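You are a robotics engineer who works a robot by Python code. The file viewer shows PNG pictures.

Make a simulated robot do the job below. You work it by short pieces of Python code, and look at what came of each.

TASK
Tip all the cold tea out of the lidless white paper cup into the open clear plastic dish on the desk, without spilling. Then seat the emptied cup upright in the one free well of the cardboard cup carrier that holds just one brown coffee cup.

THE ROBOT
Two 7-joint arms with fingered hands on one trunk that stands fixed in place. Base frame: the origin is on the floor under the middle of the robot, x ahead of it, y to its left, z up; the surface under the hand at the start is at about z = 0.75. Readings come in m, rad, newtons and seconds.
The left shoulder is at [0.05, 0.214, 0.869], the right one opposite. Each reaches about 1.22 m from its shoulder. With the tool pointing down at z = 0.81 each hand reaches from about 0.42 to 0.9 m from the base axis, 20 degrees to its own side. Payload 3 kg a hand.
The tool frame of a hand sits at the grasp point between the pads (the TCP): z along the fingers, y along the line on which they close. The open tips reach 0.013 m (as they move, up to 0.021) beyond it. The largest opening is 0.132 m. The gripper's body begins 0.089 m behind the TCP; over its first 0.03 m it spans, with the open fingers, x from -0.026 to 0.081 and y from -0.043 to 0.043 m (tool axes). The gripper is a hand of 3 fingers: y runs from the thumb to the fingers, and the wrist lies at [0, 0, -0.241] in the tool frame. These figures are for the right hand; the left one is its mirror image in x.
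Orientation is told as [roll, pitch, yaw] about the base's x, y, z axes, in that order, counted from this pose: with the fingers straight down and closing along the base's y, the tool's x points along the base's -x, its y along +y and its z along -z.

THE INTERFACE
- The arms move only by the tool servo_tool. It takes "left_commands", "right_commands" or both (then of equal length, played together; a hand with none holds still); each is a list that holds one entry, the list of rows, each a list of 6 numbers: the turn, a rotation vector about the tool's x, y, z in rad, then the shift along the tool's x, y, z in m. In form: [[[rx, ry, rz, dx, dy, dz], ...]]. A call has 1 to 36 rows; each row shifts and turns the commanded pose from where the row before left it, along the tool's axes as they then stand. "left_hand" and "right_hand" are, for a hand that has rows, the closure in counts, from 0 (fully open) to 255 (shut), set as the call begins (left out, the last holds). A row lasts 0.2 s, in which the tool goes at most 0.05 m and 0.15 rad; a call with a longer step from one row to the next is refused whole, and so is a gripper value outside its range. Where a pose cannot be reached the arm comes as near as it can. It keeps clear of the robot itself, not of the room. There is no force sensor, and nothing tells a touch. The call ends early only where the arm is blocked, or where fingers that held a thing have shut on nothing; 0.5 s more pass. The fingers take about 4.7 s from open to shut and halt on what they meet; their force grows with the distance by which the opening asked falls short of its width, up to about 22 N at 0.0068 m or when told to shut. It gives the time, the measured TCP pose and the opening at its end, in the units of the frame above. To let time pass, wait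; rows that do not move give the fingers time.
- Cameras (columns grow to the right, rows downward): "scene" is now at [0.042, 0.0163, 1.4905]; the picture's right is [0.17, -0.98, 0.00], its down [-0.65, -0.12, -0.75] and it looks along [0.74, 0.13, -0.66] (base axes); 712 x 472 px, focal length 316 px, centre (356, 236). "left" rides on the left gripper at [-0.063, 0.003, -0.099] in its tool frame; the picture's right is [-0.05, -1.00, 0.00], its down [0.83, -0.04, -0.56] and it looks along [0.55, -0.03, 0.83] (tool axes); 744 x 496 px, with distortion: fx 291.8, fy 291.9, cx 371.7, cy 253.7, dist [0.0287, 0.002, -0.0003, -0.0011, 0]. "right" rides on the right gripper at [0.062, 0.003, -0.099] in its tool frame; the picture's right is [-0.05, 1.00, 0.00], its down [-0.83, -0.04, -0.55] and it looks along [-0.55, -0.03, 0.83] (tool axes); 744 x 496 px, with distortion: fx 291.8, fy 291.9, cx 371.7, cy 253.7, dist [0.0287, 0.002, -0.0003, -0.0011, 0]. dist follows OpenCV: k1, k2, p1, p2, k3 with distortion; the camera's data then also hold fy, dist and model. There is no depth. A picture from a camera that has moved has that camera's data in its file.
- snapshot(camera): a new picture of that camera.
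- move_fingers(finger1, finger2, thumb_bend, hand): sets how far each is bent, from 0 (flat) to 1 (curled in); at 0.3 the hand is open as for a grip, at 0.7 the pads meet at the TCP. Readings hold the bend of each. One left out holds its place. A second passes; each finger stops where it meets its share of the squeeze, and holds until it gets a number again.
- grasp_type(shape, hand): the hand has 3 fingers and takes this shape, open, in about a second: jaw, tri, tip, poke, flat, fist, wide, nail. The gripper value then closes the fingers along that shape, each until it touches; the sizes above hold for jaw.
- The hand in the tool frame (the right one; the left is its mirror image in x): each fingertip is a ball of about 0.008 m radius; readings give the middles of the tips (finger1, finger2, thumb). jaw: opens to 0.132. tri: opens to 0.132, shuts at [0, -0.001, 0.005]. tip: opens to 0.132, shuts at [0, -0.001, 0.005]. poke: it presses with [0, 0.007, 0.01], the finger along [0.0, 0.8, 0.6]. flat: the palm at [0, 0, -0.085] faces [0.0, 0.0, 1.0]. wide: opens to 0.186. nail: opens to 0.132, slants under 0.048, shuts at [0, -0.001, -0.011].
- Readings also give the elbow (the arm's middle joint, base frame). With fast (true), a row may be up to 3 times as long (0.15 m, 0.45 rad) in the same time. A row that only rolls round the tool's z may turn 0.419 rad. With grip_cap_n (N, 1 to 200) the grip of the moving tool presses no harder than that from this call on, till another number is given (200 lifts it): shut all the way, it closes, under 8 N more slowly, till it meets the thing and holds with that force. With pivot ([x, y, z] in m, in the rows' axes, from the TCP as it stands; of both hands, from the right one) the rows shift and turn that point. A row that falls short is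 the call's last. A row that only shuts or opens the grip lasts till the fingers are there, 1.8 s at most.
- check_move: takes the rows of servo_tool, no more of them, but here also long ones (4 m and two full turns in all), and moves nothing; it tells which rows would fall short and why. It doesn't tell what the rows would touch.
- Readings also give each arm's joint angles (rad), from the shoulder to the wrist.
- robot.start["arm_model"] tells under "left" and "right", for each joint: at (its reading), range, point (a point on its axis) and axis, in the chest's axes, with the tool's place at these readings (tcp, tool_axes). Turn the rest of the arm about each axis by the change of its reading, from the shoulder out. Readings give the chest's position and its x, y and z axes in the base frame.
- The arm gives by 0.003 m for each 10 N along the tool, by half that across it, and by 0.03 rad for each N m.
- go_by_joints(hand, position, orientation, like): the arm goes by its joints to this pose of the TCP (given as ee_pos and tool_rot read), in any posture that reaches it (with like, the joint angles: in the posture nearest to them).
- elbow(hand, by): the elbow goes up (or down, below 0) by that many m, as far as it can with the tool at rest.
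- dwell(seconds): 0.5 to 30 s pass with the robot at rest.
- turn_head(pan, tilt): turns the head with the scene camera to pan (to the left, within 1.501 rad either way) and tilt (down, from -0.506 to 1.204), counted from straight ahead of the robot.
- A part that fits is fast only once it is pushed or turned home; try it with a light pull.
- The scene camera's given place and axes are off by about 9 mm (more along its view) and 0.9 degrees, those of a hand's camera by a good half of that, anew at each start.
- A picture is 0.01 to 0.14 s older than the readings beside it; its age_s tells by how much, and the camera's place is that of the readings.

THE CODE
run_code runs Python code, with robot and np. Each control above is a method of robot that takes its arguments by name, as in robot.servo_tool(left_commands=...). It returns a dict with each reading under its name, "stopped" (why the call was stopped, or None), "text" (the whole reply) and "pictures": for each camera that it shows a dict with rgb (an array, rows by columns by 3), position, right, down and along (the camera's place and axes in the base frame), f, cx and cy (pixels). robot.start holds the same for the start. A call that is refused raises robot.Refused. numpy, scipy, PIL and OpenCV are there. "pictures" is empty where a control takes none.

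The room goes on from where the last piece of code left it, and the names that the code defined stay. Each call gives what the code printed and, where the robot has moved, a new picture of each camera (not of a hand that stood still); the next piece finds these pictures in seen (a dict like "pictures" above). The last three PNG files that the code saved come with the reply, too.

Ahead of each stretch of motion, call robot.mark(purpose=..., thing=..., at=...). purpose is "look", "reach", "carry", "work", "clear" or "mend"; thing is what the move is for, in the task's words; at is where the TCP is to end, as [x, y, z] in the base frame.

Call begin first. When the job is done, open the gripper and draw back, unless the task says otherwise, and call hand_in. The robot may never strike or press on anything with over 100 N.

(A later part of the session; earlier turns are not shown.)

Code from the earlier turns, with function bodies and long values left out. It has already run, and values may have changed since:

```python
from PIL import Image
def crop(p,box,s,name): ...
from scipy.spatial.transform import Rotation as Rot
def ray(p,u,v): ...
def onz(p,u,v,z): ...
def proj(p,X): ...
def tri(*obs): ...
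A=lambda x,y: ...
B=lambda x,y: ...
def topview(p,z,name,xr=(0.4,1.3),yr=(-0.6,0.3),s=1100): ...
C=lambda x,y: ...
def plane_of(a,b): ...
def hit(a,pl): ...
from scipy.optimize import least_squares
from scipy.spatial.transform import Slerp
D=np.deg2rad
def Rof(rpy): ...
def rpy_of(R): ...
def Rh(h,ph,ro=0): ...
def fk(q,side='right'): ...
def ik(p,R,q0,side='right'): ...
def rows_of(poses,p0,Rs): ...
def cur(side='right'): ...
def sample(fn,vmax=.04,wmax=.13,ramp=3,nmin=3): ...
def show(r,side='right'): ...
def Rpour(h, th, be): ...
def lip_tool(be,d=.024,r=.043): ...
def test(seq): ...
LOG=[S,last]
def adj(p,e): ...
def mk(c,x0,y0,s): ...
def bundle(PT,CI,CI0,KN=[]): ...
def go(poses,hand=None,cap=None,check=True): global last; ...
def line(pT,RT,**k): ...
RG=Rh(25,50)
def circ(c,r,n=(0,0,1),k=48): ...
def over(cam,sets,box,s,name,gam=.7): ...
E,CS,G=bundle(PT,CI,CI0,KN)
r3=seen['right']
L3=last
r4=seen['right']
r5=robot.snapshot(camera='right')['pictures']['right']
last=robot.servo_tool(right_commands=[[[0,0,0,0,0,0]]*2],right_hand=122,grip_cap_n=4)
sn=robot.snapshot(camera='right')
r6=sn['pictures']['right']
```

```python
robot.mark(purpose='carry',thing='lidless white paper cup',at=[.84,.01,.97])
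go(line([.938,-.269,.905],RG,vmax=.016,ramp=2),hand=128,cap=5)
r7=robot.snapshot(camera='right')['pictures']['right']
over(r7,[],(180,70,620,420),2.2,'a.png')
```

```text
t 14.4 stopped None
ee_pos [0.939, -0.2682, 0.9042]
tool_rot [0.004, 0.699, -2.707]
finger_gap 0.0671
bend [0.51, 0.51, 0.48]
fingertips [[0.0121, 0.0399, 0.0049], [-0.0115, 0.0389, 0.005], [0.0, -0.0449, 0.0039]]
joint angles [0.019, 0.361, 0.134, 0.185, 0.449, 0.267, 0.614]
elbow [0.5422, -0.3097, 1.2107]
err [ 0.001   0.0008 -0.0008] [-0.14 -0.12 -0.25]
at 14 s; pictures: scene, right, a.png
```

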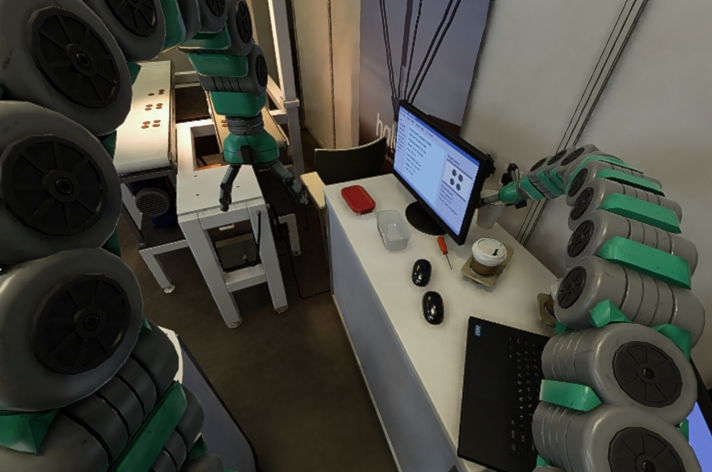

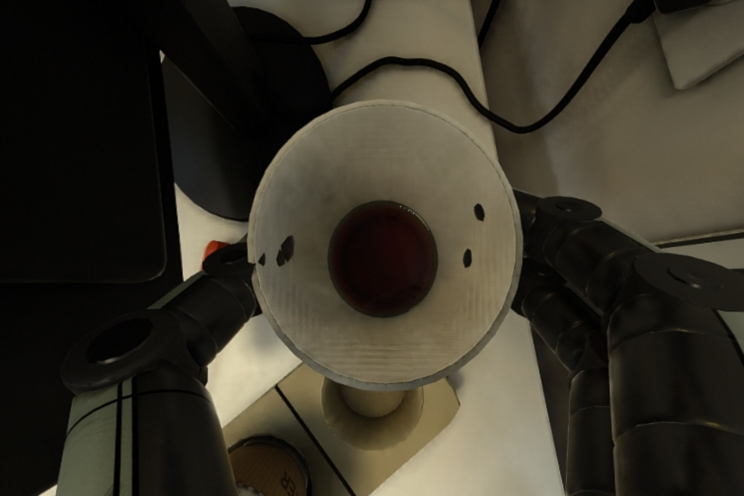

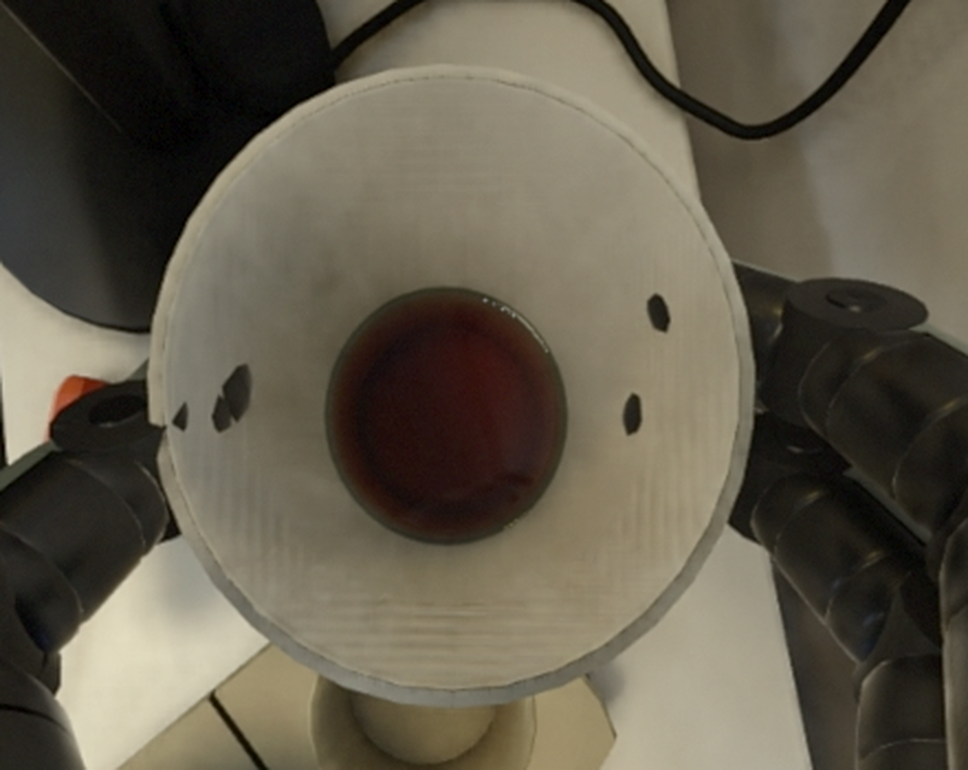

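```python
from scipy.interpolate import CubicSpline,PchipInterpolator
def spl(W):
    W=np.array(W,float);d=np.r_[0,np.cumsum(np.linalg.norm(np.diff(W[:,:3],axis=0),axis=1))];return CubicSpline(d/d[-1],W,bc_type='natural')
p,R=cur()
cs=spl([[*p,25],[.86,-.308,.975,25],[.755,-.30,1.01,22],[.685,-.195,1.01,20],[.705,-.08,1.0,20]])
ps,_=sample(lambda s:(cs(s)[:3],Rh(cs(s)[3],50)),vmax=.028,ramp=4)
mon=np.array([G['mb'][:2]+t*np.array([.866,.5]) for t in np.linspace(0,.45,46)]+[G['mf'][:2]+t*np.array([.866,.5]) for t in np.linspace(0,.45,46)])
cl=[np.linalg.norm(mon-a[:2],axis=1).min() for a,_ in ps];print(len(ps),np.round(cl,3), np.round([a@[-.5,.866,0] for a,_ in ps],3))
assert min(cl)>.11
go(ps)
```

```text
21 [0.129 0.129 0.13  0.13  0.128 0.125 0.123 0.123 0.124 0.125 0.125 0.125
 0.125 0.123 0.122 0.121 0.123 0.127 0.133 0.137 0.138] [-0.702 -0.702 -0.703 -0.703 -0.701 -0.696 -0.688 -0.676 -0.66  -0.64
 -0.616 -0.589 -0.562 -0.535 -0.509 -0.485 -0.464 -0.445 -0.431 -0.423
 -0.422]
t 18.9 stopped None
ee_pos [0.7063, -0.0824, 1.003]
tool_rot [-0.003, 0.697, -2.793]
finger_gap 0.0671
bend [0.51, 0.51, 0.49]
fingertips [[0.0121, 0.0399, 0.0049], [-0.0115, 0.0389, 0.005], [0.0, -0.0449, 0.0039]]
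joint angles [-0.133, 0.106, 0.005, 0.478, 0.562, 0.087, 0.848]
elbow [0.3434, -0.1772, 1.376]
err [ 0.0013 -0.0024  0.003 ] [0.1  0.11 0.08]
at 19 s; pictures: scene, right
```

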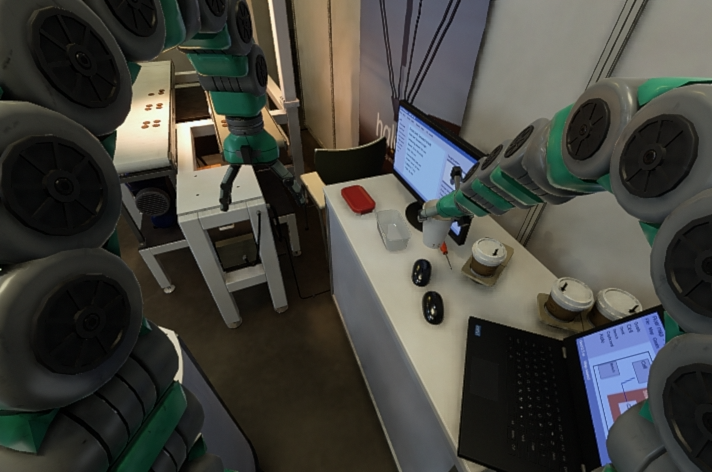

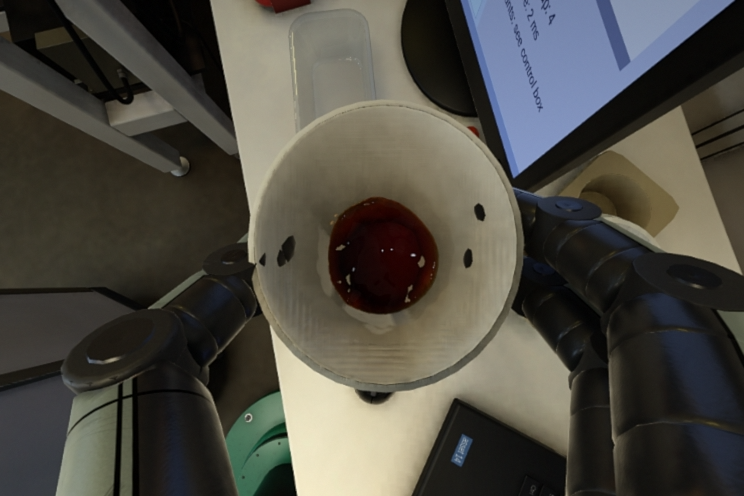

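```python
r8=seen['right'];s8=seen['scene'];L8=last
def rrect(cx,cy,z,a,L,W,rc=.015,k=6):
    P=[]
    for sx,sy,a0 in((1,1,0),(-1,1,90),(-1,-1,180),(1,-1,270)):
        for t in np.linspace(a0,a0+90,k):P.append([sx*(L/2-rc)+rc*np.cos(D(t)),sy*(W/2-rc)+rc*np.sin(D(t))])
    for t in np.linspace(-1,1,7)[1:-1]: P+=[[t*(L/2-rc),W/2],[t*(L/2-rc),-W/2],[L/2,t*(W/2-rc)],[-L/2,t*(W/2-rc)]]
    P=np.array(P)@np.array([[np.cos(a),np.sin(a)],[-np.sin(a),np.cos(a)]])+[cx,cy]
    return np.c_[P,np.full(len(P),z)]
dish0=[.892,.037,.81,D(23),.158,.088]
over(adj(r8,E[1]),[rrect(*dish0)],(240,0,420,150),6,'a.png',1)
over(CS['s'],[rrect(*dish0)],(360,195,430,265),14,'b.png',1)
```

```text
at 19 s; pictures: a.png, b.png
```

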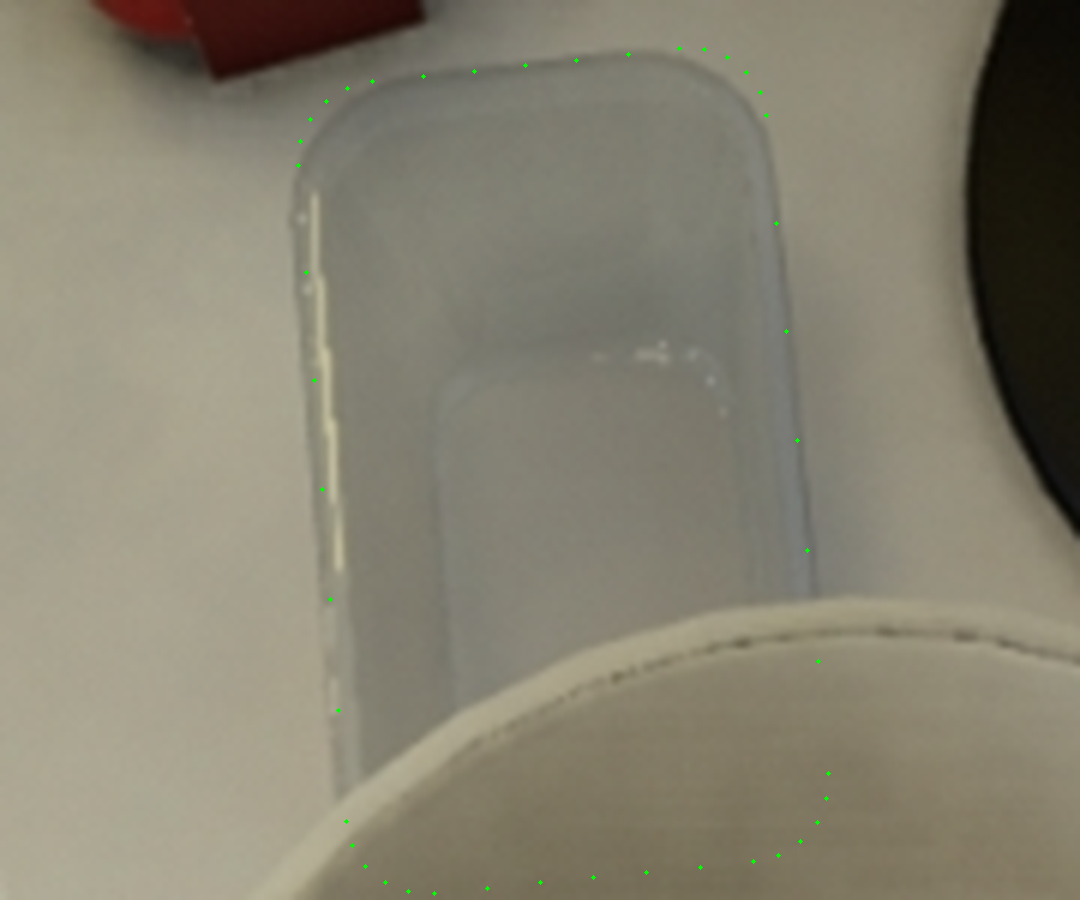

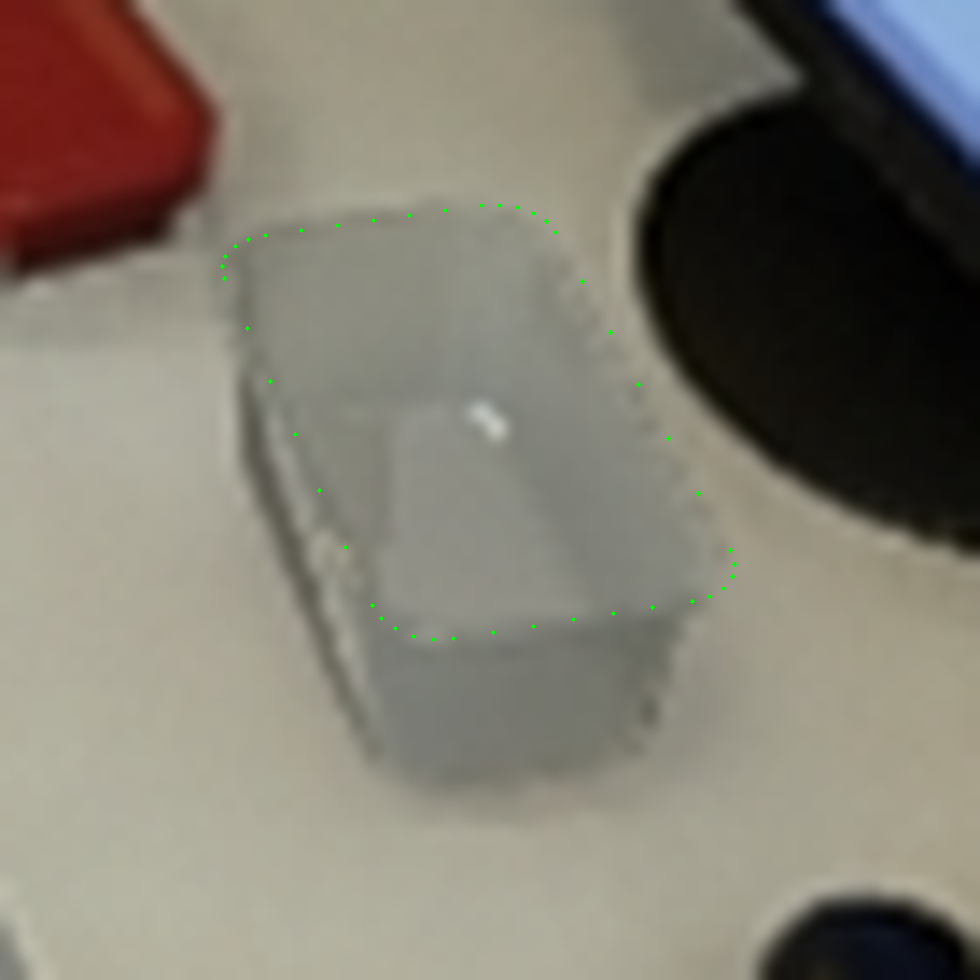

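```python
p,R=cur();c8=adj(r8,E[1])
Rg=Rof(L3['right_tool_rot']);pg=np.array(L3['right_ee_pos'])
ax_t=Rg.T@[0,0,1.]
zr=p[2]+(.8585-pg[2])
ext=np.array([onz(c8,u,v,zr) for u,v in[(247,247),(523,247),(384,100),(385,391)]]);print(np.linalg.norm(ext[0]-ext[1]),np.linalg.norm(ext[2]-ext[3]))
f_t=R.T@[np.cos(D(20)),np.sin(D(20)),0];et=(ext-p)@R
rim_t=(et[2]+et[3])/2;rim_t[1]=(et[0,1]+et[1,1])/2;print('rim in tool',rim_t.round(4),(Rg.T@(G['rim'][:3]-pg)).round(4),ax_t.round(3))
ax_t=Rh(0,50).T@[0,0,1.];f_t=Rh(0,50).T@[1.,0,0];y_t=np.array([0,1.,0])
H=.108
def ring(d,r,k=36,sq=.93): return np.array([rim_t-ax_t*d+r*(np.cos(a)*f_t-sq*np.sin(a)*y_t) for a in np.linspace(0,2*np.pi,k,endpoint=False)])
cupP=np.vstack([ring(d,.045-.016*d/H) for d in np.linspace(0,H,19)])
B_=[np.c_[cupP,np.zeros(len(cupP))]]
def chain(pts): 
    pts=np.array(pts);return np.vstack([np.linspace(a,b,5) for a,b in zip(pts,pts[1:])])
fing=np.vstack([chain([(0,-.045,.004,.009),(0,-.058,-.012,.012),(0,-.064,-.045,.014),(0,-.035,-.09,.014)])]+[chain([(x,.04,.004,.009),(x,.054,-.012,.012),(x,.062,-.045,.014),(x,.035,-.09,.014)]) for x in(-.012,.012)])
def boxp(x,y,z): return np.array([(a,b,c,0) for a in np.linspace(*x,4) for b in np.linspace(*y,4) for c in np.linspace(*z,4)])
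PARTS={'cup':B_[0],'fing':fing,'palm':np.vstack([boxp((-.028,.028),(-.048,.048),(-.14,-.085)),boxp((-.049,-.028),(-.012,.012),(-.143,-.10))]),'cam':boxp((.055,.084),(-.016,.02),(-.146,-.092)),'wrist':chain([(0,0,-.16,.04),(0,0,-.2,.062),(0,0,-.26,.068)])}
def sd_box(P,c,a,hx,hy,z0,z1):
    q=(P[:,:2]-c)@np.array([[np.cos(a),-np.sin(a)],[np.sin(a),np.cos(a)]])
    d=np.c_[abs(q[:,0])-hx,abs(q[:,1])-hy,abs(P[:,2]-(z0+z1)/2)-(z1-z0)/2]
    return np.linalg.norm(np.maximum(d,0),axis=1)+np.minimum(d.max(1),0)
def sd_cyl(P,c,r,z1):
    d=np.c_[np.linalg.norm(P[:,:2]-c,axis=1)-r,P[:,2]-z1];return np.linalg.norm(np.maximum(d,0),axis=1)+np.minimum(d.max(1),0)
U=np.array([np.cos(D(31)),np.sin(D(31))]);mc=(G['mf'][:2]+G['mb'][:2])/2+U*.23
OBS={'dish':lambda P:sd_box(P,[.892,.037],D(23),.08,.045,.7,.812),'red':lambda P:sd_box(P,[1.04,.175],D(30),.085,.05,.7,.81),
'mon':lambda P:sd_box(P,mc,D(31),.232,.012,.82,1.115),'desk':lambda P:P[:,2]-.75,'mice':lambda P:sd_box(P,[.665,-.08],D(15),.12,.04,.7,.79),
'brown':lambda P:np.minimum(sd_cyl(P,G['lid'][:2],.047,.875),sd_cyl(P,[.728,-.257],.012,.892)),'wall':lambda P:P[:,:2]@[-.5,.866]+.82}
def clear(p,R):
    o={}
    for on,fn in OBS.items():
        o[on]=min((round(float((fn(Q[:,:3]@R.T+p)-Q[:,3]).min()),3),pn) for pn,Q in PARTS.items())
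    return o
# capacity against tilt
g=np.mgrid[-.045:.045:.001,-.045:.045:.001,0:.103:.001].reshape(3,-1).T+.0005
g=g[np.hypot(g[:,0],g[:,1])<.043-.016*g[:,2]/H]
print('tea ml',(g[:,2]>.07).sum()/1000,[(t,int(((-(g[:,0]-.043)*np.sin(D(t))-g[:,2]*np.cos(D(t)))<0).sum()/1000)) for t in range(45,90,5)])
BE,PD=38,174
DU=np.array([np.cos(D(23)),np.sin(D(23))]);DN=np.array([-DU[1],DU[0]])
LIP=np.array([.892,.037])+DU*.008-DN*.008
lip_t=rim_t+.044*(np.cos(D(BE))*f_t-.93*np.sin(D(BE))*y_t)
def pour(th,z):
    R=Rot.from_rotvec([0,0,D(PD)]).as_matrix()@Rot.from_rotvec([0,D(th),0]).as_matrix()@Rh(-BE,50)
    return np.r_[LIP,z]-R@lip_t,R
for th,z in[(50,.878),(55,.868),(60,.858),(70,.843),(80,.834),(90,.832),(100,.834),(110,.842),(120,.858)]:
    t,R=pour(th,z);print(th,t.round(3),round(np.rad2deg(np.arctan2(R[1,2],R[0,2]))),{k:v for k,v in clear(t,R).items() if v[0]<.08})
```

```text
0.08288134721392444 0.08841094675758773
rim in tool [ 0.0129 -0.0028 -0.0174] [ 0.0147  0.0003 -0.014 ] [ 0.639 -0.003 -0.769]
tea ml 94.628 [(45, 210), (50, 178), (55, 144), (60, 107), (65, 72), (70, 42), (75, 18), (80, 2), (85, 0)]
50 [0.947 0.03  0.897] 51 {'dish': (0.013, 'cup'), 'red': (0.05, 'cup'), 'mon': (-0.008, 'wrist'), 'desk': (0.07, 'cup')}
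55 [0.945 0.03  0.891] 44 {'dish': (0.013, 'cup'), 'red': (0.049, 'cup'), 'mon': (0.004, 'wrist'), 'desk': (0.068, 'cup')}
60 [0.943 0.03  0.885] 38 {'dish': (0.012, 'cup'), 'red': (0.049, 'cup'), 'mon': (0.016, 'wrist'), 'desk': (0.067, 'cup')}
70 [0.938 0.031 0.876] 30 {'dish': (0.013, 'cup'), 'red': (0.049, 'cup'), 'mon': (0.031, 'cup'), 'desk': (0.07, 'cup')}
80 [0.931 0.031 0.873] 25 {'dish': (0.019, 'cup'), 'red': (0.052, 'cup'), 'mon': (0.033, 'cup')}
90 [0.924 0.032 0.876] 21 {'dish': (0.019, 'cup'), 'red': (0.06, 'cup'), 'mon': (0.037, 'cup')}
100 [0.916 0.033 0.881] 19 {'dish': (0.021, 'cup'), 'red': (0.071, 'cup'), 'mon': (0.043, 'cup'), 'mice': (0.075, 'cam')}
110 [0.908 0.034 0.89 ] 18 {'dish': (0.024, 'cam'), 'mon': (0.05, 'cup'), 'mice': (0.064, 'cam')}
120 [0.9   0.035 0.906] 17 {'dish': (0.021, 'cam'), 'mon': (0.058, 'cup'), 'mice': (0.057, 'cam')}
at 19 s; pictures: none, as the robot has not moved
```

```python
e1,e2=onz(c8,446,2,.824),onz(c8,493,170,.824);print('monitor lower edge',e1.round(3),e2.round(3),np.rad2deg(np.arctan2(*(e1-e2)[1::-1])))
def lipt(be): return rim_t+.044*(np.cos(D(be))*f_t-.93*np.sin(D(be))*y_t)
#        th  be  h  along lateral z
TAB=np.array([[48,56,31,-.006,.016,.886],[58,42,33,.002,.001,.864],[65,37,31,.004,-.003,.852],[75,37,27,.005,-.004,.839],[90,37,21,.005,-.004,.833],[100,37,18,.005,-.004,.835],[112,37,16,.005,-.004,.843]])
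pc=PchipInterpolator(TAB[:,0],TAB[:,1:])
def pour(th):
    be,h,a,l,z=pc(th);R,pd=Rpour(h,th,be)
    return np.r_[np.array([.892,.037])+DU*a+DN*l,z]-R@lipt(be),R
tilt=lambda R:np.rad2deg(np.arccos((R@ax_t)[2]))
for th in(48,53,58,62,66,72,80,90,100,112):
    t,R=pour(th);print(th,t.round(3),round(Rpour(pc(th)[1],th,pc(th)[0])[1]),{k:v for k,v in clear(t,R).items() if v[0]<.06})
p,R=cur();pT,RT=pour(48);sl=Slerp([0,1],Rot.from_matrix([R,RT]))
cs=spl([p,[.83,.005,.975],pT])
ps,_=sample(lambda s:(cs(s),sl(min(1,s)).as_matrix()),vmax=.025,wmax=.09,ramp=5)
for t,R_ in ps[::2]+[ps[-1]]:print(round(tilt(R_)),t.round(3),{k:v for k,v in clear(t,R_).items() if v[0]<.06})
print(len(ps),robot.check_move(right_commands=[rows_of(ps[1::2]+[pour(t) for t in np.arange(48,113,4)],p,R)])['text'])
```

```text
monitor lower edge [ 0.996 -0.058  0.824] [ 0.834 -0.155  0.824] 31.137912981397815
48 [0.921 0.03  0.904] 153 {'dish': (0.014, 'cup'), 'mon': (0.036, 'cup')}
53 [0.929 0.029 0.896] 159 {'dish': (0.013, 'cup'), 'mon': (0.03, 'cup')}
58 [0.934 0.03  0.889] 166 {'dish': (0.012, 'cup'), 'red': (0.056, 'cup'), 'mon': (0.03, 'cup')}
62 [0.935 0.031 0.885] 170 {'dish': (0.012, 'cup'), 'red': (0.052, 'cup'), 'mon': (0.032, 'cup')}
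66 [0.934 0.032 0.881] 172 {'dish': (0.013, 'cup'), 'red': (0.049, 'cup'), 'mon': (0.034, 'cup')}
72 [0.932 0.033 0.877] 174 {'dish': (0.014, 'cup'), 'red': (0.048, 'cup'), 'mon': (0.036, 'cup')}
80 [0.927 0.034 0.875] 175 {'dish': (0.021, 'cup'), 'red': (0.051, 'cup'), 'mon': (0.039, 'cup')}
90 [0.92  0.035 0.877] 174 {'dish': (0.02, 'cup'), 'mon': (0.042, 'cup')}
100 [0.912 0.035 0.882] 173 {'dish': (0.022, 'cup'), 'mon': (0.046, 'cup')}
112 [0.902 0.036 0.891] 173 {'dish': (0.023, 'cam'), 'mon': (0.055, 'cup')}
0 [ 0.707 -0.082  1.003] {}
3 [ 0.718 -0.072  1.002] {}
8 [ 0.741 -0.054  1.   ] {}
14 [ 0.766 -0.035  0.996] {}
20 [ 0.791 -0.017  0.991] {}
25 [ 0.816 -0.002  0.982] {}
31 [0.84  0.009 0.969] {}
36 [0.864 0.018 0.953] {'dish': (0.054, 'cup')}
41 [0.888 0.024 0.933] {'dish': (0.037, 'cup'), 'mon': (0.051, 'cup')}
46 [0.91  0.028 0.914] {'dish': (0.021, 'cup'), 'mon': (0.041, 'cup')}
48 [0.92  0.03  0.905] {'dish': (0.014, 'cup'), 'mon': (0.036, 'cup')}
48 [0.921 0.03  0.904] {'dish': (0.014, 'cup'), 'mon': (0.036, 'cup')}
22 right hand would fall short: row 24, 25, 26, 27, 28 (row 24: joint 3, 7 at its end (1 is at the shoulder); short by 0.003 m and 0.035 rad; another posture of the arm reaches the last pose)
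right fingertips at the last pose, as now bent (base frame): [[0.896, 0.077, 0.902], [0.904, 0.064, 0.921], [0.909, 0.001, 0.864]]
at 22 s; pictures: scene
```

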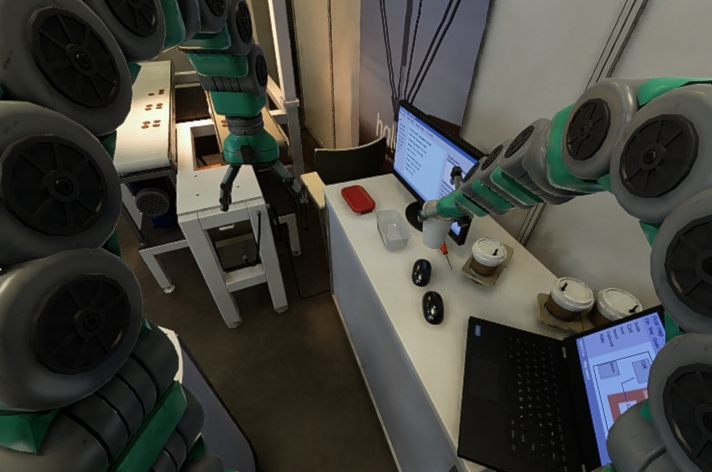

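```python
def settab(hs,bes=(56,42,37,37,37,37,37)):
    global pc
    T=TAB.copy();T[:,2]=hs;T[:,1]=bes;pc=PchipInterpolator(T[:,0],T[:,1:])
for hs,bes in [((31,33,31,24,15,13,12),(56,42,37,37,37,37,37)),((31,33,30,21,11,9,8),(56,42,37,33,30,30,30)),((31,32,28,17,7,5,5),(56,42,35,29,25,25,25)),((31,32,26,13,3,0,0),(56,42,33,25,20,20,20))]:
    settab(hs,bes)
    print(hs,robot.check_move(right_commands=[rows_of(ps[1::2]+[pour(t) for t in np.arange(49,113,3)],p,R)])['text'].split('\n')[0])
    for th in(58,66,72,80,90,100,112):
        t,R_=pour(th);print('  ',th,round(Rpour(pc(th)[1],th,pc(th)[0])[1]),{k:v for k,v in clear(t,R_).items() if v[0]<.045})
```

```text
(31, 33, 31, 24, 15, 13, 12) every row is in reach
   58 166 {'dish': (0.012, 'cup'), 'mon': (0.03, 'cup')}
   66 172 {'dish': (0.013, 'cup'), 'mon': (0.034, 'cup')}
   72 172 {'dish': (0.014, 'cup'), 'mon': (0.033, 'cup')}
   80 170 {'dish': (0.021, 'cup'), 'mon': (0.033, 'cup')}
   90 168 {'dish': (0.02, 'cup'), 'mon': (0.035, 'cup')}
   100 168 {'dish': (0.022, 'cup'), 'mon': (0.041, 'cup')}
   112 169 {'dish': (0.022, 'cam')}
(31, 33, 30, 21, 11, 9, 8) every row is in reach
   58 166 {'dish': (0.012, 'cup'), 'mon': (0.03, 'cup')}
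   66 171 {'dish': (0.013, 'cup'), 'mon': (0.033, 'cup')}
   72 171 {'dish': (0.014, 'cup'), 'mon': (0.032, 'cup')}
   80 170 {'dish': (0.021, 'cup'), 'mon': (0.033, 'cup')}
   90 168 {'dish': (0.02, 'cup'), 'mon': (0.035, 'cup')}
   100 168 {'dish': (0.022, 'cup'), 'mon': (0.042, 'cup')}
   112 169 {'dish': (0.023, 'cam')}
(31, 32, 28, 17, 7, 5, 5) every row is in reach
   58 165 {'dish': (0.012, 'cup'), 'mon': (0.029, 'cup')}
   66 170 {'dish': (0.013, 'cup'), 'mon': (0.031, 'cup')}
   72 170 {'dish': (0.014, 'cup'), 'mon': (0.031, 'cup')}
   80 169 {'dish': (0.021, 'cup'), 'mon': (0.032, 'cup')}
   90 167 {'dish': (0.02, 'cup'), 'mon': (0.035, 'cup')}
   100 167 {'dish': (0.022, 'cup'), 'mon': (0.041, 'cup')}
   112 169 {'dish': (0.024, 'cam')}
(31, 32, 26, 13, 3, 0, 0) every row is in reach
   58 165 {'dish': (0.012, 'cup'), 'mon': (0.029, 'cup')}
   66 169 {'dish': (0.013, 'cup'), 'mon': (0.03, 'cup')}
   72 169 {'dish': (0.015, 'cup'), 'mon': (0.03, 'cup')}
   80 168 {'dish': (0.021, 'cup'), 'mon': (0.031, 'cup')}
   90 167 {'dish': (0.02, 'cup'), 'mon': (0.035, 'cup')}
   100 166 {'dish': (0.022, 'cup'), 'mon': (0.04, 'cup')}
   112 167 {'dish': (0.025, 'cam')}
at 26 s; pictures: scene
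```

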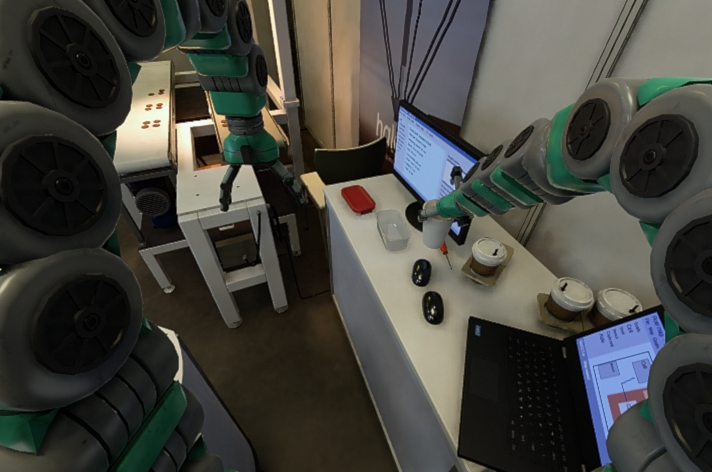

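```python
settab((31,33,30,21,11,9,8),(56,42,37,33,30,30,30))
robot.mark(purpose='carry',thing='lidless white paper cup',at=[float(v) for v in pT])
go(ps)
p,R=cur();print(tilt(R),clear(p,R))
r9=robot.snapshot(camera='right')['pictures']['right'];s9=robot.snapshot(camera='scene')['pictures']['scene']
over(adj(r9,E[1]),[rrect(*dish0),ring(0,.0443)@R.T+p],(0,0,744,496),1.7,'a.png',.8)
over(adj(s9,E[0]),[ring(0,.0443,12)@R.T+p,ring(H,.029,12)@R.T+p],(330,120,490,280),6,'b.png',.8)
```

```text
t 31.8 stopped None
ee_pos [0.9179, 0.0294, 0.9038]
tool_rot [0.676, 0.111, -1.169]
finger_gap 0.0672
bend [0.51, 0.51, 0.49]
fingertips [[0.0121, 0.0399, 0.0049], [-0.0115, 0.0389, 0.005], [0.0, -0.0449, 0.0039]]
joint angles [-0.386, 0.356, 0.138, 0.192, 0.223, 0.225, -0.394]
elbow [0.5345, -0.1127, 1.215]
err [-0.003  -0.0004 -0.    ] [ 0.11 -0.4   0.03]
48.30980092096018 {'dish': (0.014, 'cup'), 'red': (0.07, 'cup'), 'mon': (0.037, 'cup'), 'desk': (0.075, 'cup'), 'mice': (0.118, 'fing'), 'brown': (0.189, 'palm'), 'wall': (0.309, 'cup')}
at 33 s; pictures: scene, right, a.png, b.png
```

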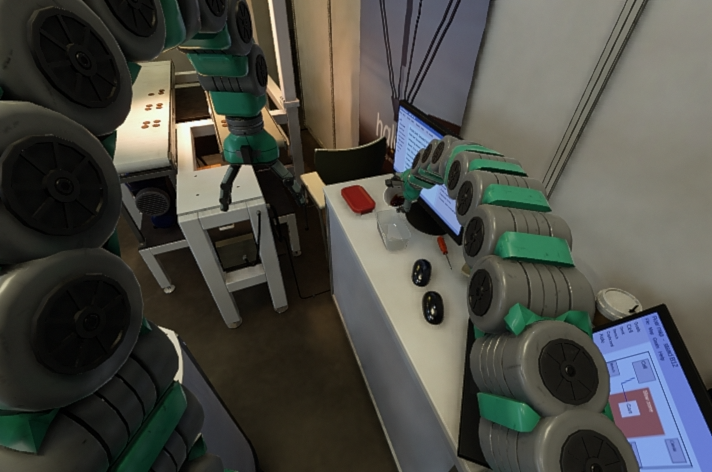

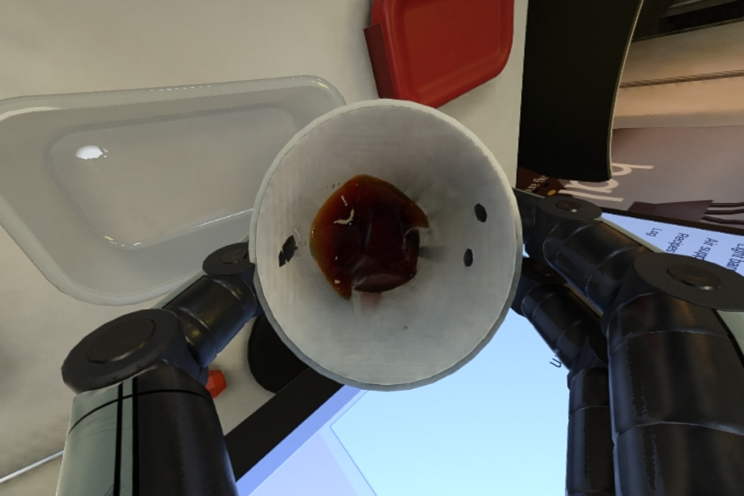

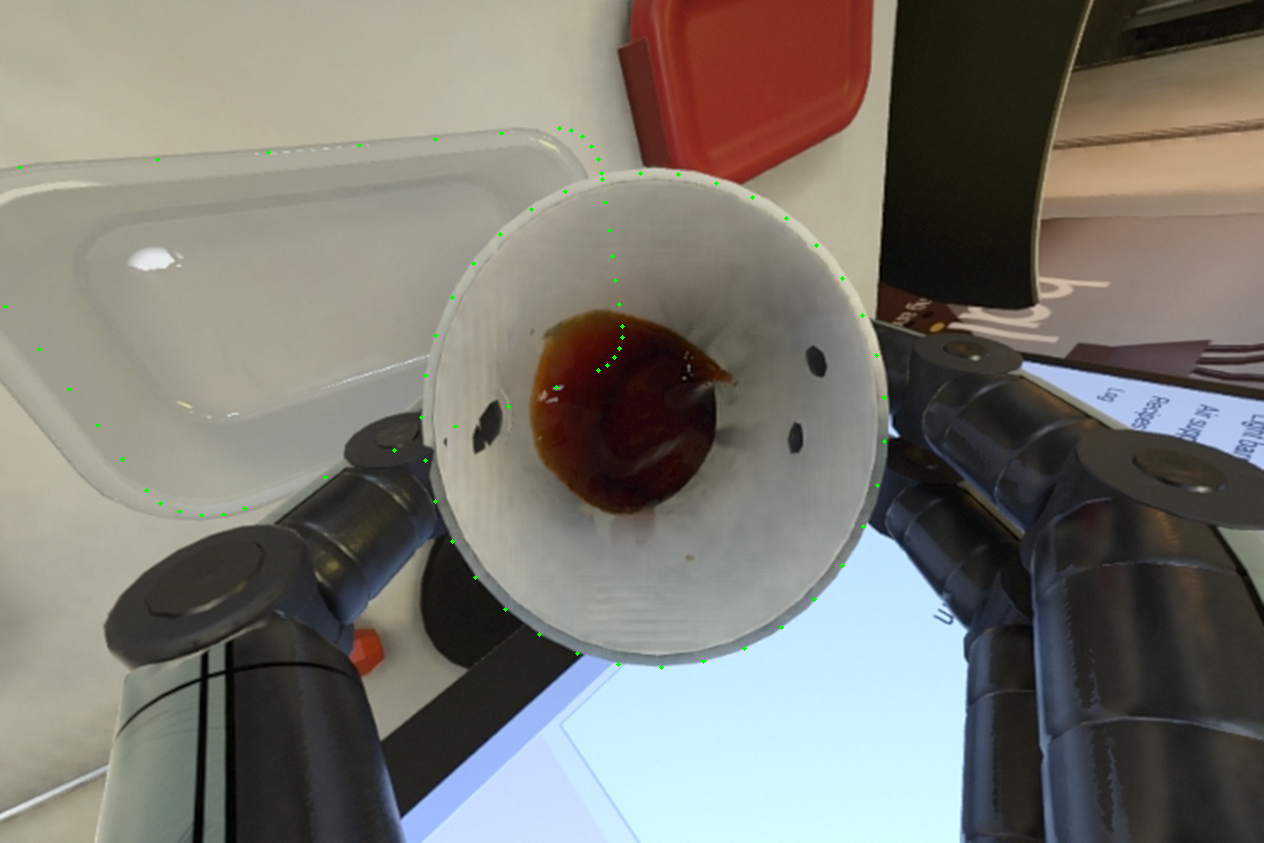

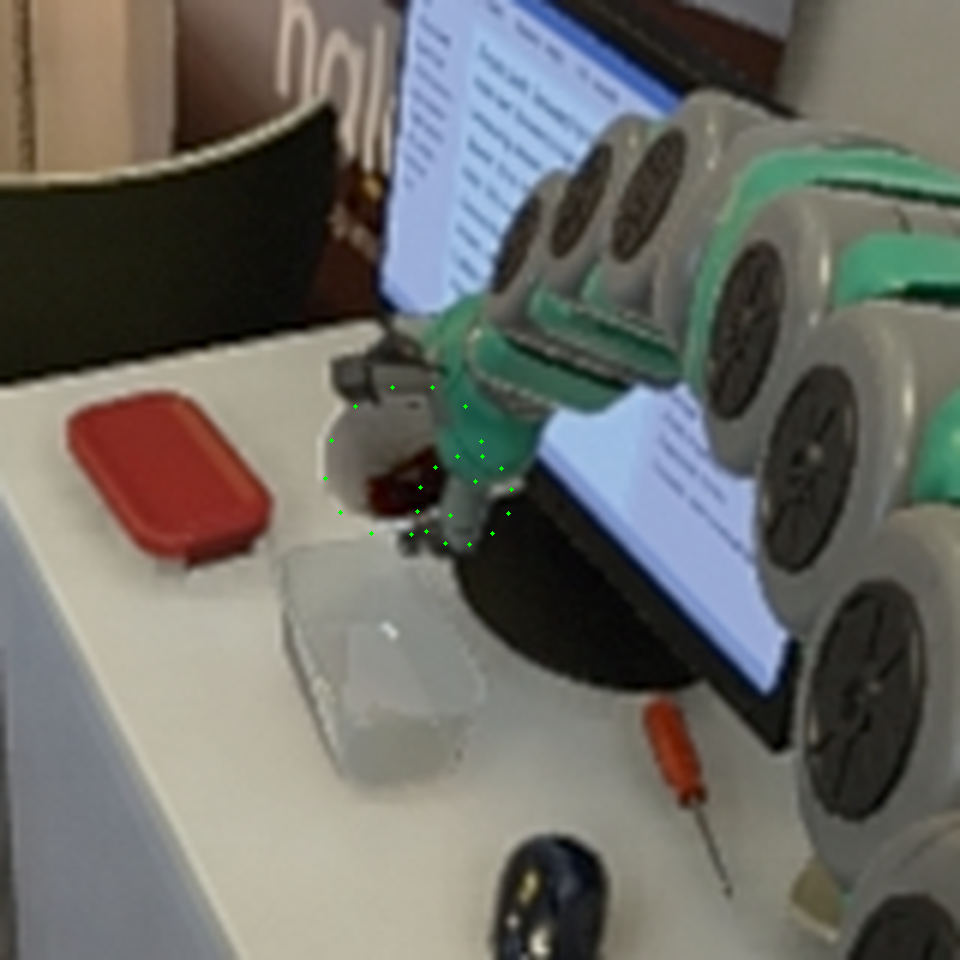

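```python
c9=adj(r9,E[1])
ob=[(c9,x/1.7-.5,y/1.7-.5) for x,y in[(20,163),(160,152),(360,139),(500,127),(545,135),(580,168),(10,395),(60,455),(110,497),(180,519),(245,515)]]+[(c8,240+x/6-.5,y/6-.5) for x,y in[(335,790),(315,500),(292,220),(330,108),(430,70),(640,50),(735,80),(775,180),(818,590)]]+[(CS['r1'],u,v) for c,u,v in mk('r1',30,70,4)((98,135),(100,195),(130,245),(190,267))]
def fd(x):
    P=np.array([onz(c,u,v,x[2])[:2] for c,u,v in ob]);a=x[3]
    q=abs((P-x[:2])@np.array([[np.cos(a),-np.sin(a)],[np.sin(a),np.cos(a)]]))-[x[4]/2-x[6],x[5]/2-x[6]]
    return np.linalg.norm(np.maximum(q,0),axis=1)+np.minimum(q.max(1),0)-x[6]
r=least_squares(fd,dish0+[.02]);dish=r.x;print(dish.round(4),np.rad2deg(dish[3]),abs(r.fun).max())
import time
ims=[]
for i in range(6):
    time.sleep(.7);ims.append(robot.snapshot(camera='right')['pictures']['right']['rgb'][90:400,235:535])
Image.fromarray(np.vstack([np.hstack(ims[:3]),np.hstack(ims[3:])])).save('a.png')
```

```text
[0.8883 0.035  0.8111 0.4064 0.1664 0.0906 0.0296] 23.28731517902683 0.003922842302321393
at 41 s; pictures: a.png
```

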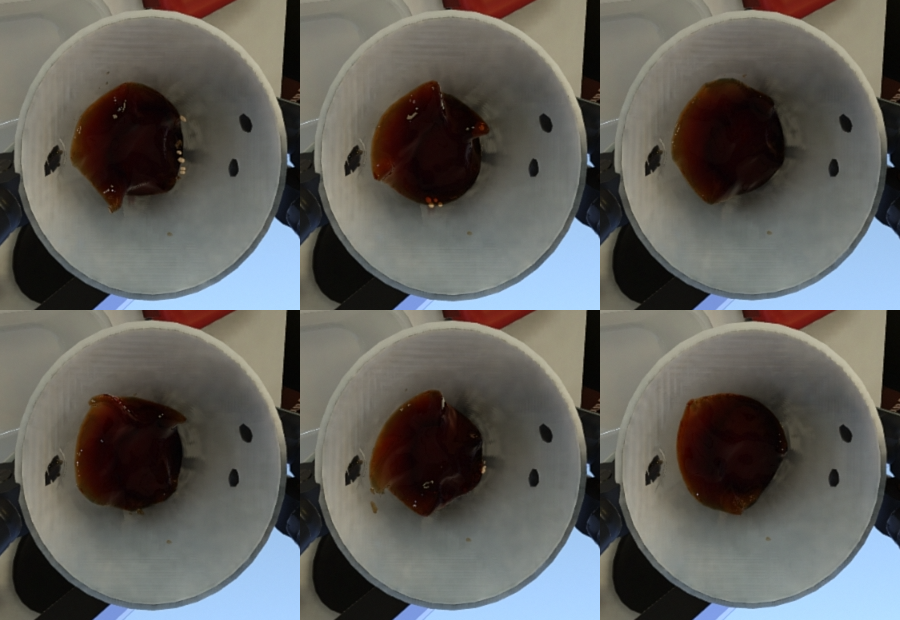

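```python
v=np.r_[.6,1.2,1.7,[1.8]*4,1.6,[1.3]*17,1.6,2,2.5,3,3.3,3.3,3.3,3.3,2.8,1.8,.8];ths=48+np.cumsum(v);print(len(v),ths[-1])
ps=[pour(min(t,112)) for t in ths]
robot.mark(purpose='work',thing='pour the cold tea into the clear plastic dish',at=[float(x) for x in ps[-1][0]])
go(ps)
p,R=cur();print(tilt(R),clear(p,R))
r10=robot.snapshot(camera='right')['pictures']['right'];s10=robot.snapshot(camera='scene')['pictures']['scene']
over(r10,[],(0,0,744,496),1.7,'a.png',.8)
over(s10,[],(330,150,490,290),6,'b.png',.8)
```

```text
36 110.1
t 51.2 stopped None
ee_pos [0.9081, 0.0363, 0.8869]
tool_rot [1.005, -0.974, -0.944]
finger_gap 0.0671
bend [0.51, 0.51, 0.49]
fingertips [[0.0121, 0.0399, 0.0049], [-0.0115, 0.0389, 0.005], [0.0, -0.0449, 0.0039]]
joint angles [0.171, 0.312, -0.517, 0.328, -2.347, 0.159, 2.093]
elbow [0.4521, -0.0316, 1.14]
err [ 0.0044  0.0004 -0.0026] [ 0.36  2.57 -0.07]
107.51060507663102 {'dish': (0.026, 'cup'), 'red': (0.082, 'cup'), 'mon': (0.047, 'cup'), 'desk': (0.088, 'cam'), 'mice': (0.077, 'cam'), 'brown': (0.165, 'wrist'), 'wall': (0.32, 'cup')}
at 52 s; pictures: scene, right, a.png, b.png
```

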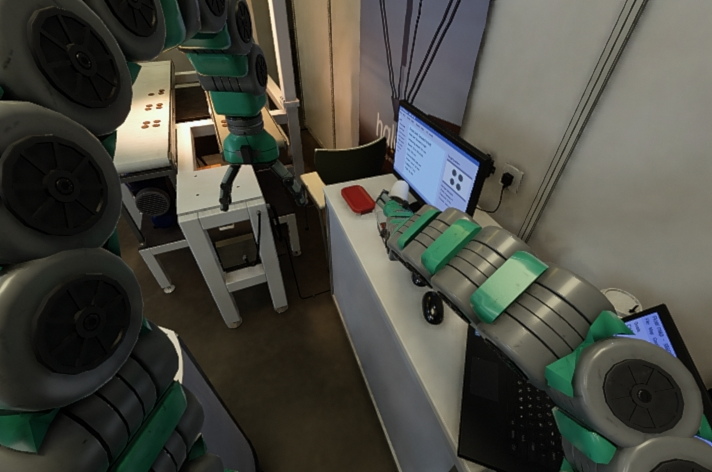

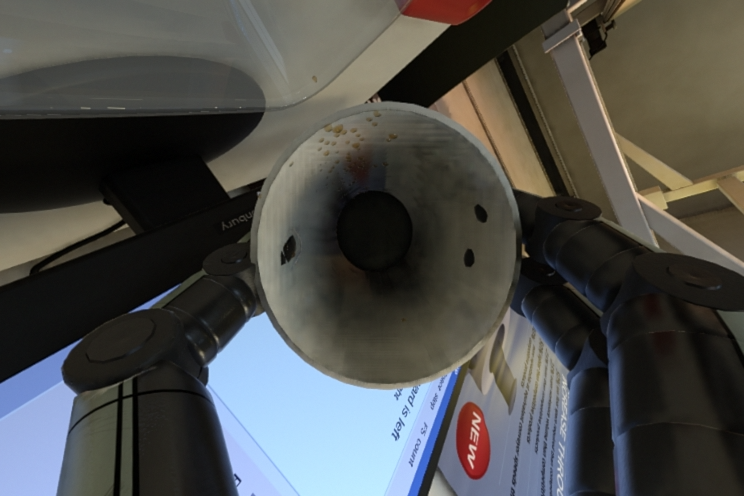

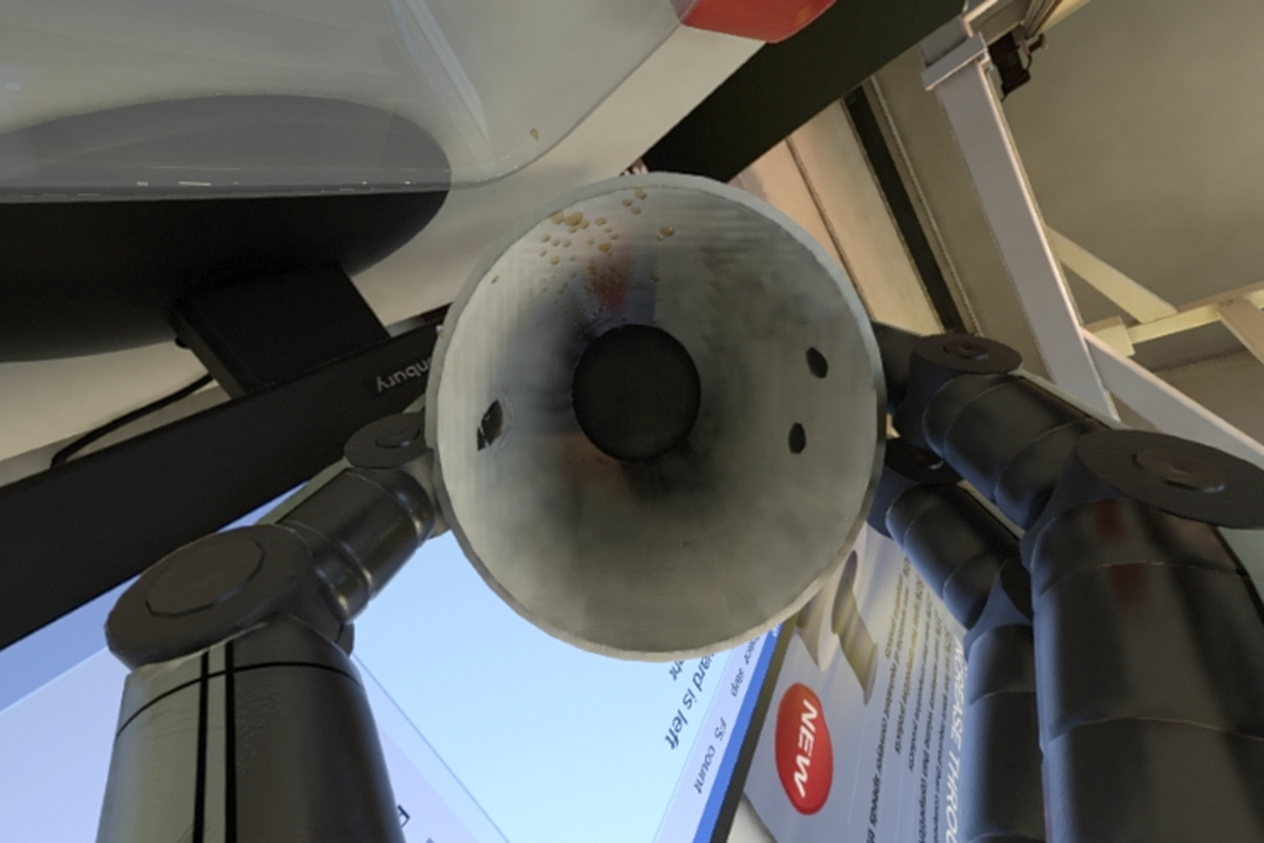

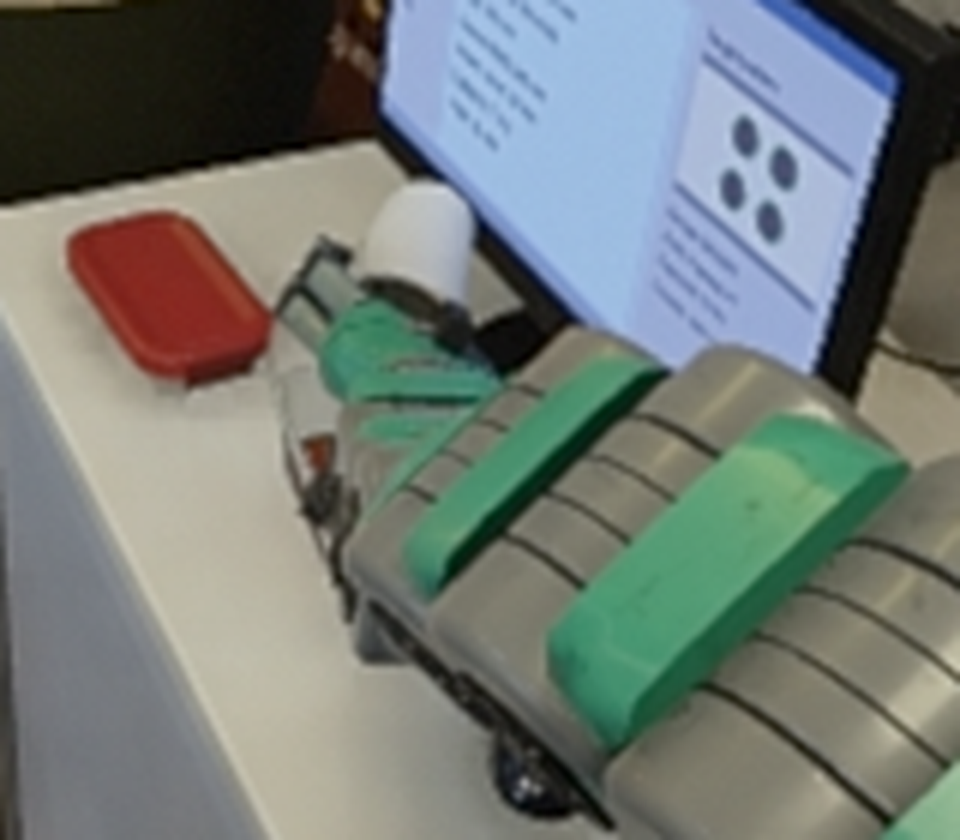

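```python
r11=robot.snapshot(camera='right')['pictures']['right']
p,R=cur()
# the hand camera in the tool frame
pp,RR=np.array(L8['right_ee_pos']),Rof(L8['right_tool_rot'])
ct=dict(c8);ct['position']=RR.T@(c8['position']-pp)
for k in('right','down','along'):ct[k]=RR.T@c8[k]
print(ct['position'],R.T@(adj(r11,E[1])['position']-p), Rg.T@(adj(r3,E[1])['position']-pg))
ct['rgb']=r11['rgb']
over(ct,[ring(0,.0443,24),ring(.103,.027,12)],(230,85,540,405),3,'a.png',.5)
WELL=G['well'][:2].copy()
def seat(h,zrim): 
    R=Rh(h,50);return np.r_[WELL,zrim]-R@rim_t,R
for h in(-30,-25,-20,-15,-10,-5,0):
    print(h,[{k:v for k,v in clear(*seat(h,z)).items() if k in('mon','wall')} for z in(.862,.92,1.01)],[(pn,round(float((OBS['brown'](Q[:,:3]@seat(h,.862)[1].T+seat(h,.862)[0])-Q[:,3]).min()),3)) for pn,Q in PARTS.items() if pn in('cup','fing','palm')])
```

```text
[ 0.05826665 -0.00367034 -0.09364875] [ 0.05819613 -0.00341068 -0.09587166] [ 0.06014273 -0.00287445 -0.09432798]
-30 [{'mon': (0.026, 'wrist'), 'wall': (0.094, 'cup')}, {'mon': (0.026, 'wrist'), 'wall': (0.094, 'cup')}, {'mon': (0.027, 'palm'), 'wall': (0.094, 'cup')}] [('cup', 0.01), ('fing', 0.008), ('palm', 0.008)]
-25 [{'mon': (0.031, 'fing'), 'wall': (0.092, 'fing')}, {'mon': (0.031, 'fing'), 'wall': (0.092, 'fing')}, {'mon': (0.031, 'fing'), 'wall': (0.092, 'fing')}] [('cup', 0.01), ('fing', 0.012), ('palm', 0.006)]
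-20 [{'mon': (0.03, 'fing'), 'wall': (0.088, 'fing')}, {'mon': (0.03, 'fing'), 'wall': (0.088, 'fing')}, {'mon': (0.03, 'fing'), 'wall': (0.088, 'fing')}] [('cup', 0.01), ('fing', 0.013), ('palm', 0.007)]
-15 [{'mon': (0.029, 'fing'), 'wall': (0.084, 'fing')}, {'mon': (0.029, 'fing'), 'wall': (0.084, 'fing')}, {'mon': (0.029, 'fing'), 'wall': (0.084, 'fing')}] [('cup', 0.01), ('fing', 0.009), ('palm', 0.007)]
-10 [{'mon': (0.027, 'fing'), 'wall': (0.081, 'fing')}, {'mon': (0.027, 'fing'), 'wall': (0.081, 'fing')}, {'mon': (0.027, 'fing'), 'wall': (0.081, 'fing')}] [('cup', 0.01), ('fing', 0.006), ('palm', 0.008)]
-5 [{'mon': (0.027, 'fing'), 'wall': (0.078, 'fing')}, {'mon': (0.027, 'fing'), 'wall': (0.078, 'fing')}, {'mon': (0.027, 'fing'), 'wall': (0.078, 'fing')}] [('cup', 0.01), ('fing', 0.002), ('palm', 0.011)]
0 [{'mon': (0.028, 'fing'), 'wall': (0.076, 'fing')}, {'mon': (0.028, 'fing'), 'wall': (0.076, 'fing')}, {'mon': (0.028, 'fing'), 'wall': (0.076, 'fing')}] [('cup', 0.011), ('fing', -0.002), ('palm', 0.011)]
at 53 s; pictures: a.png
```

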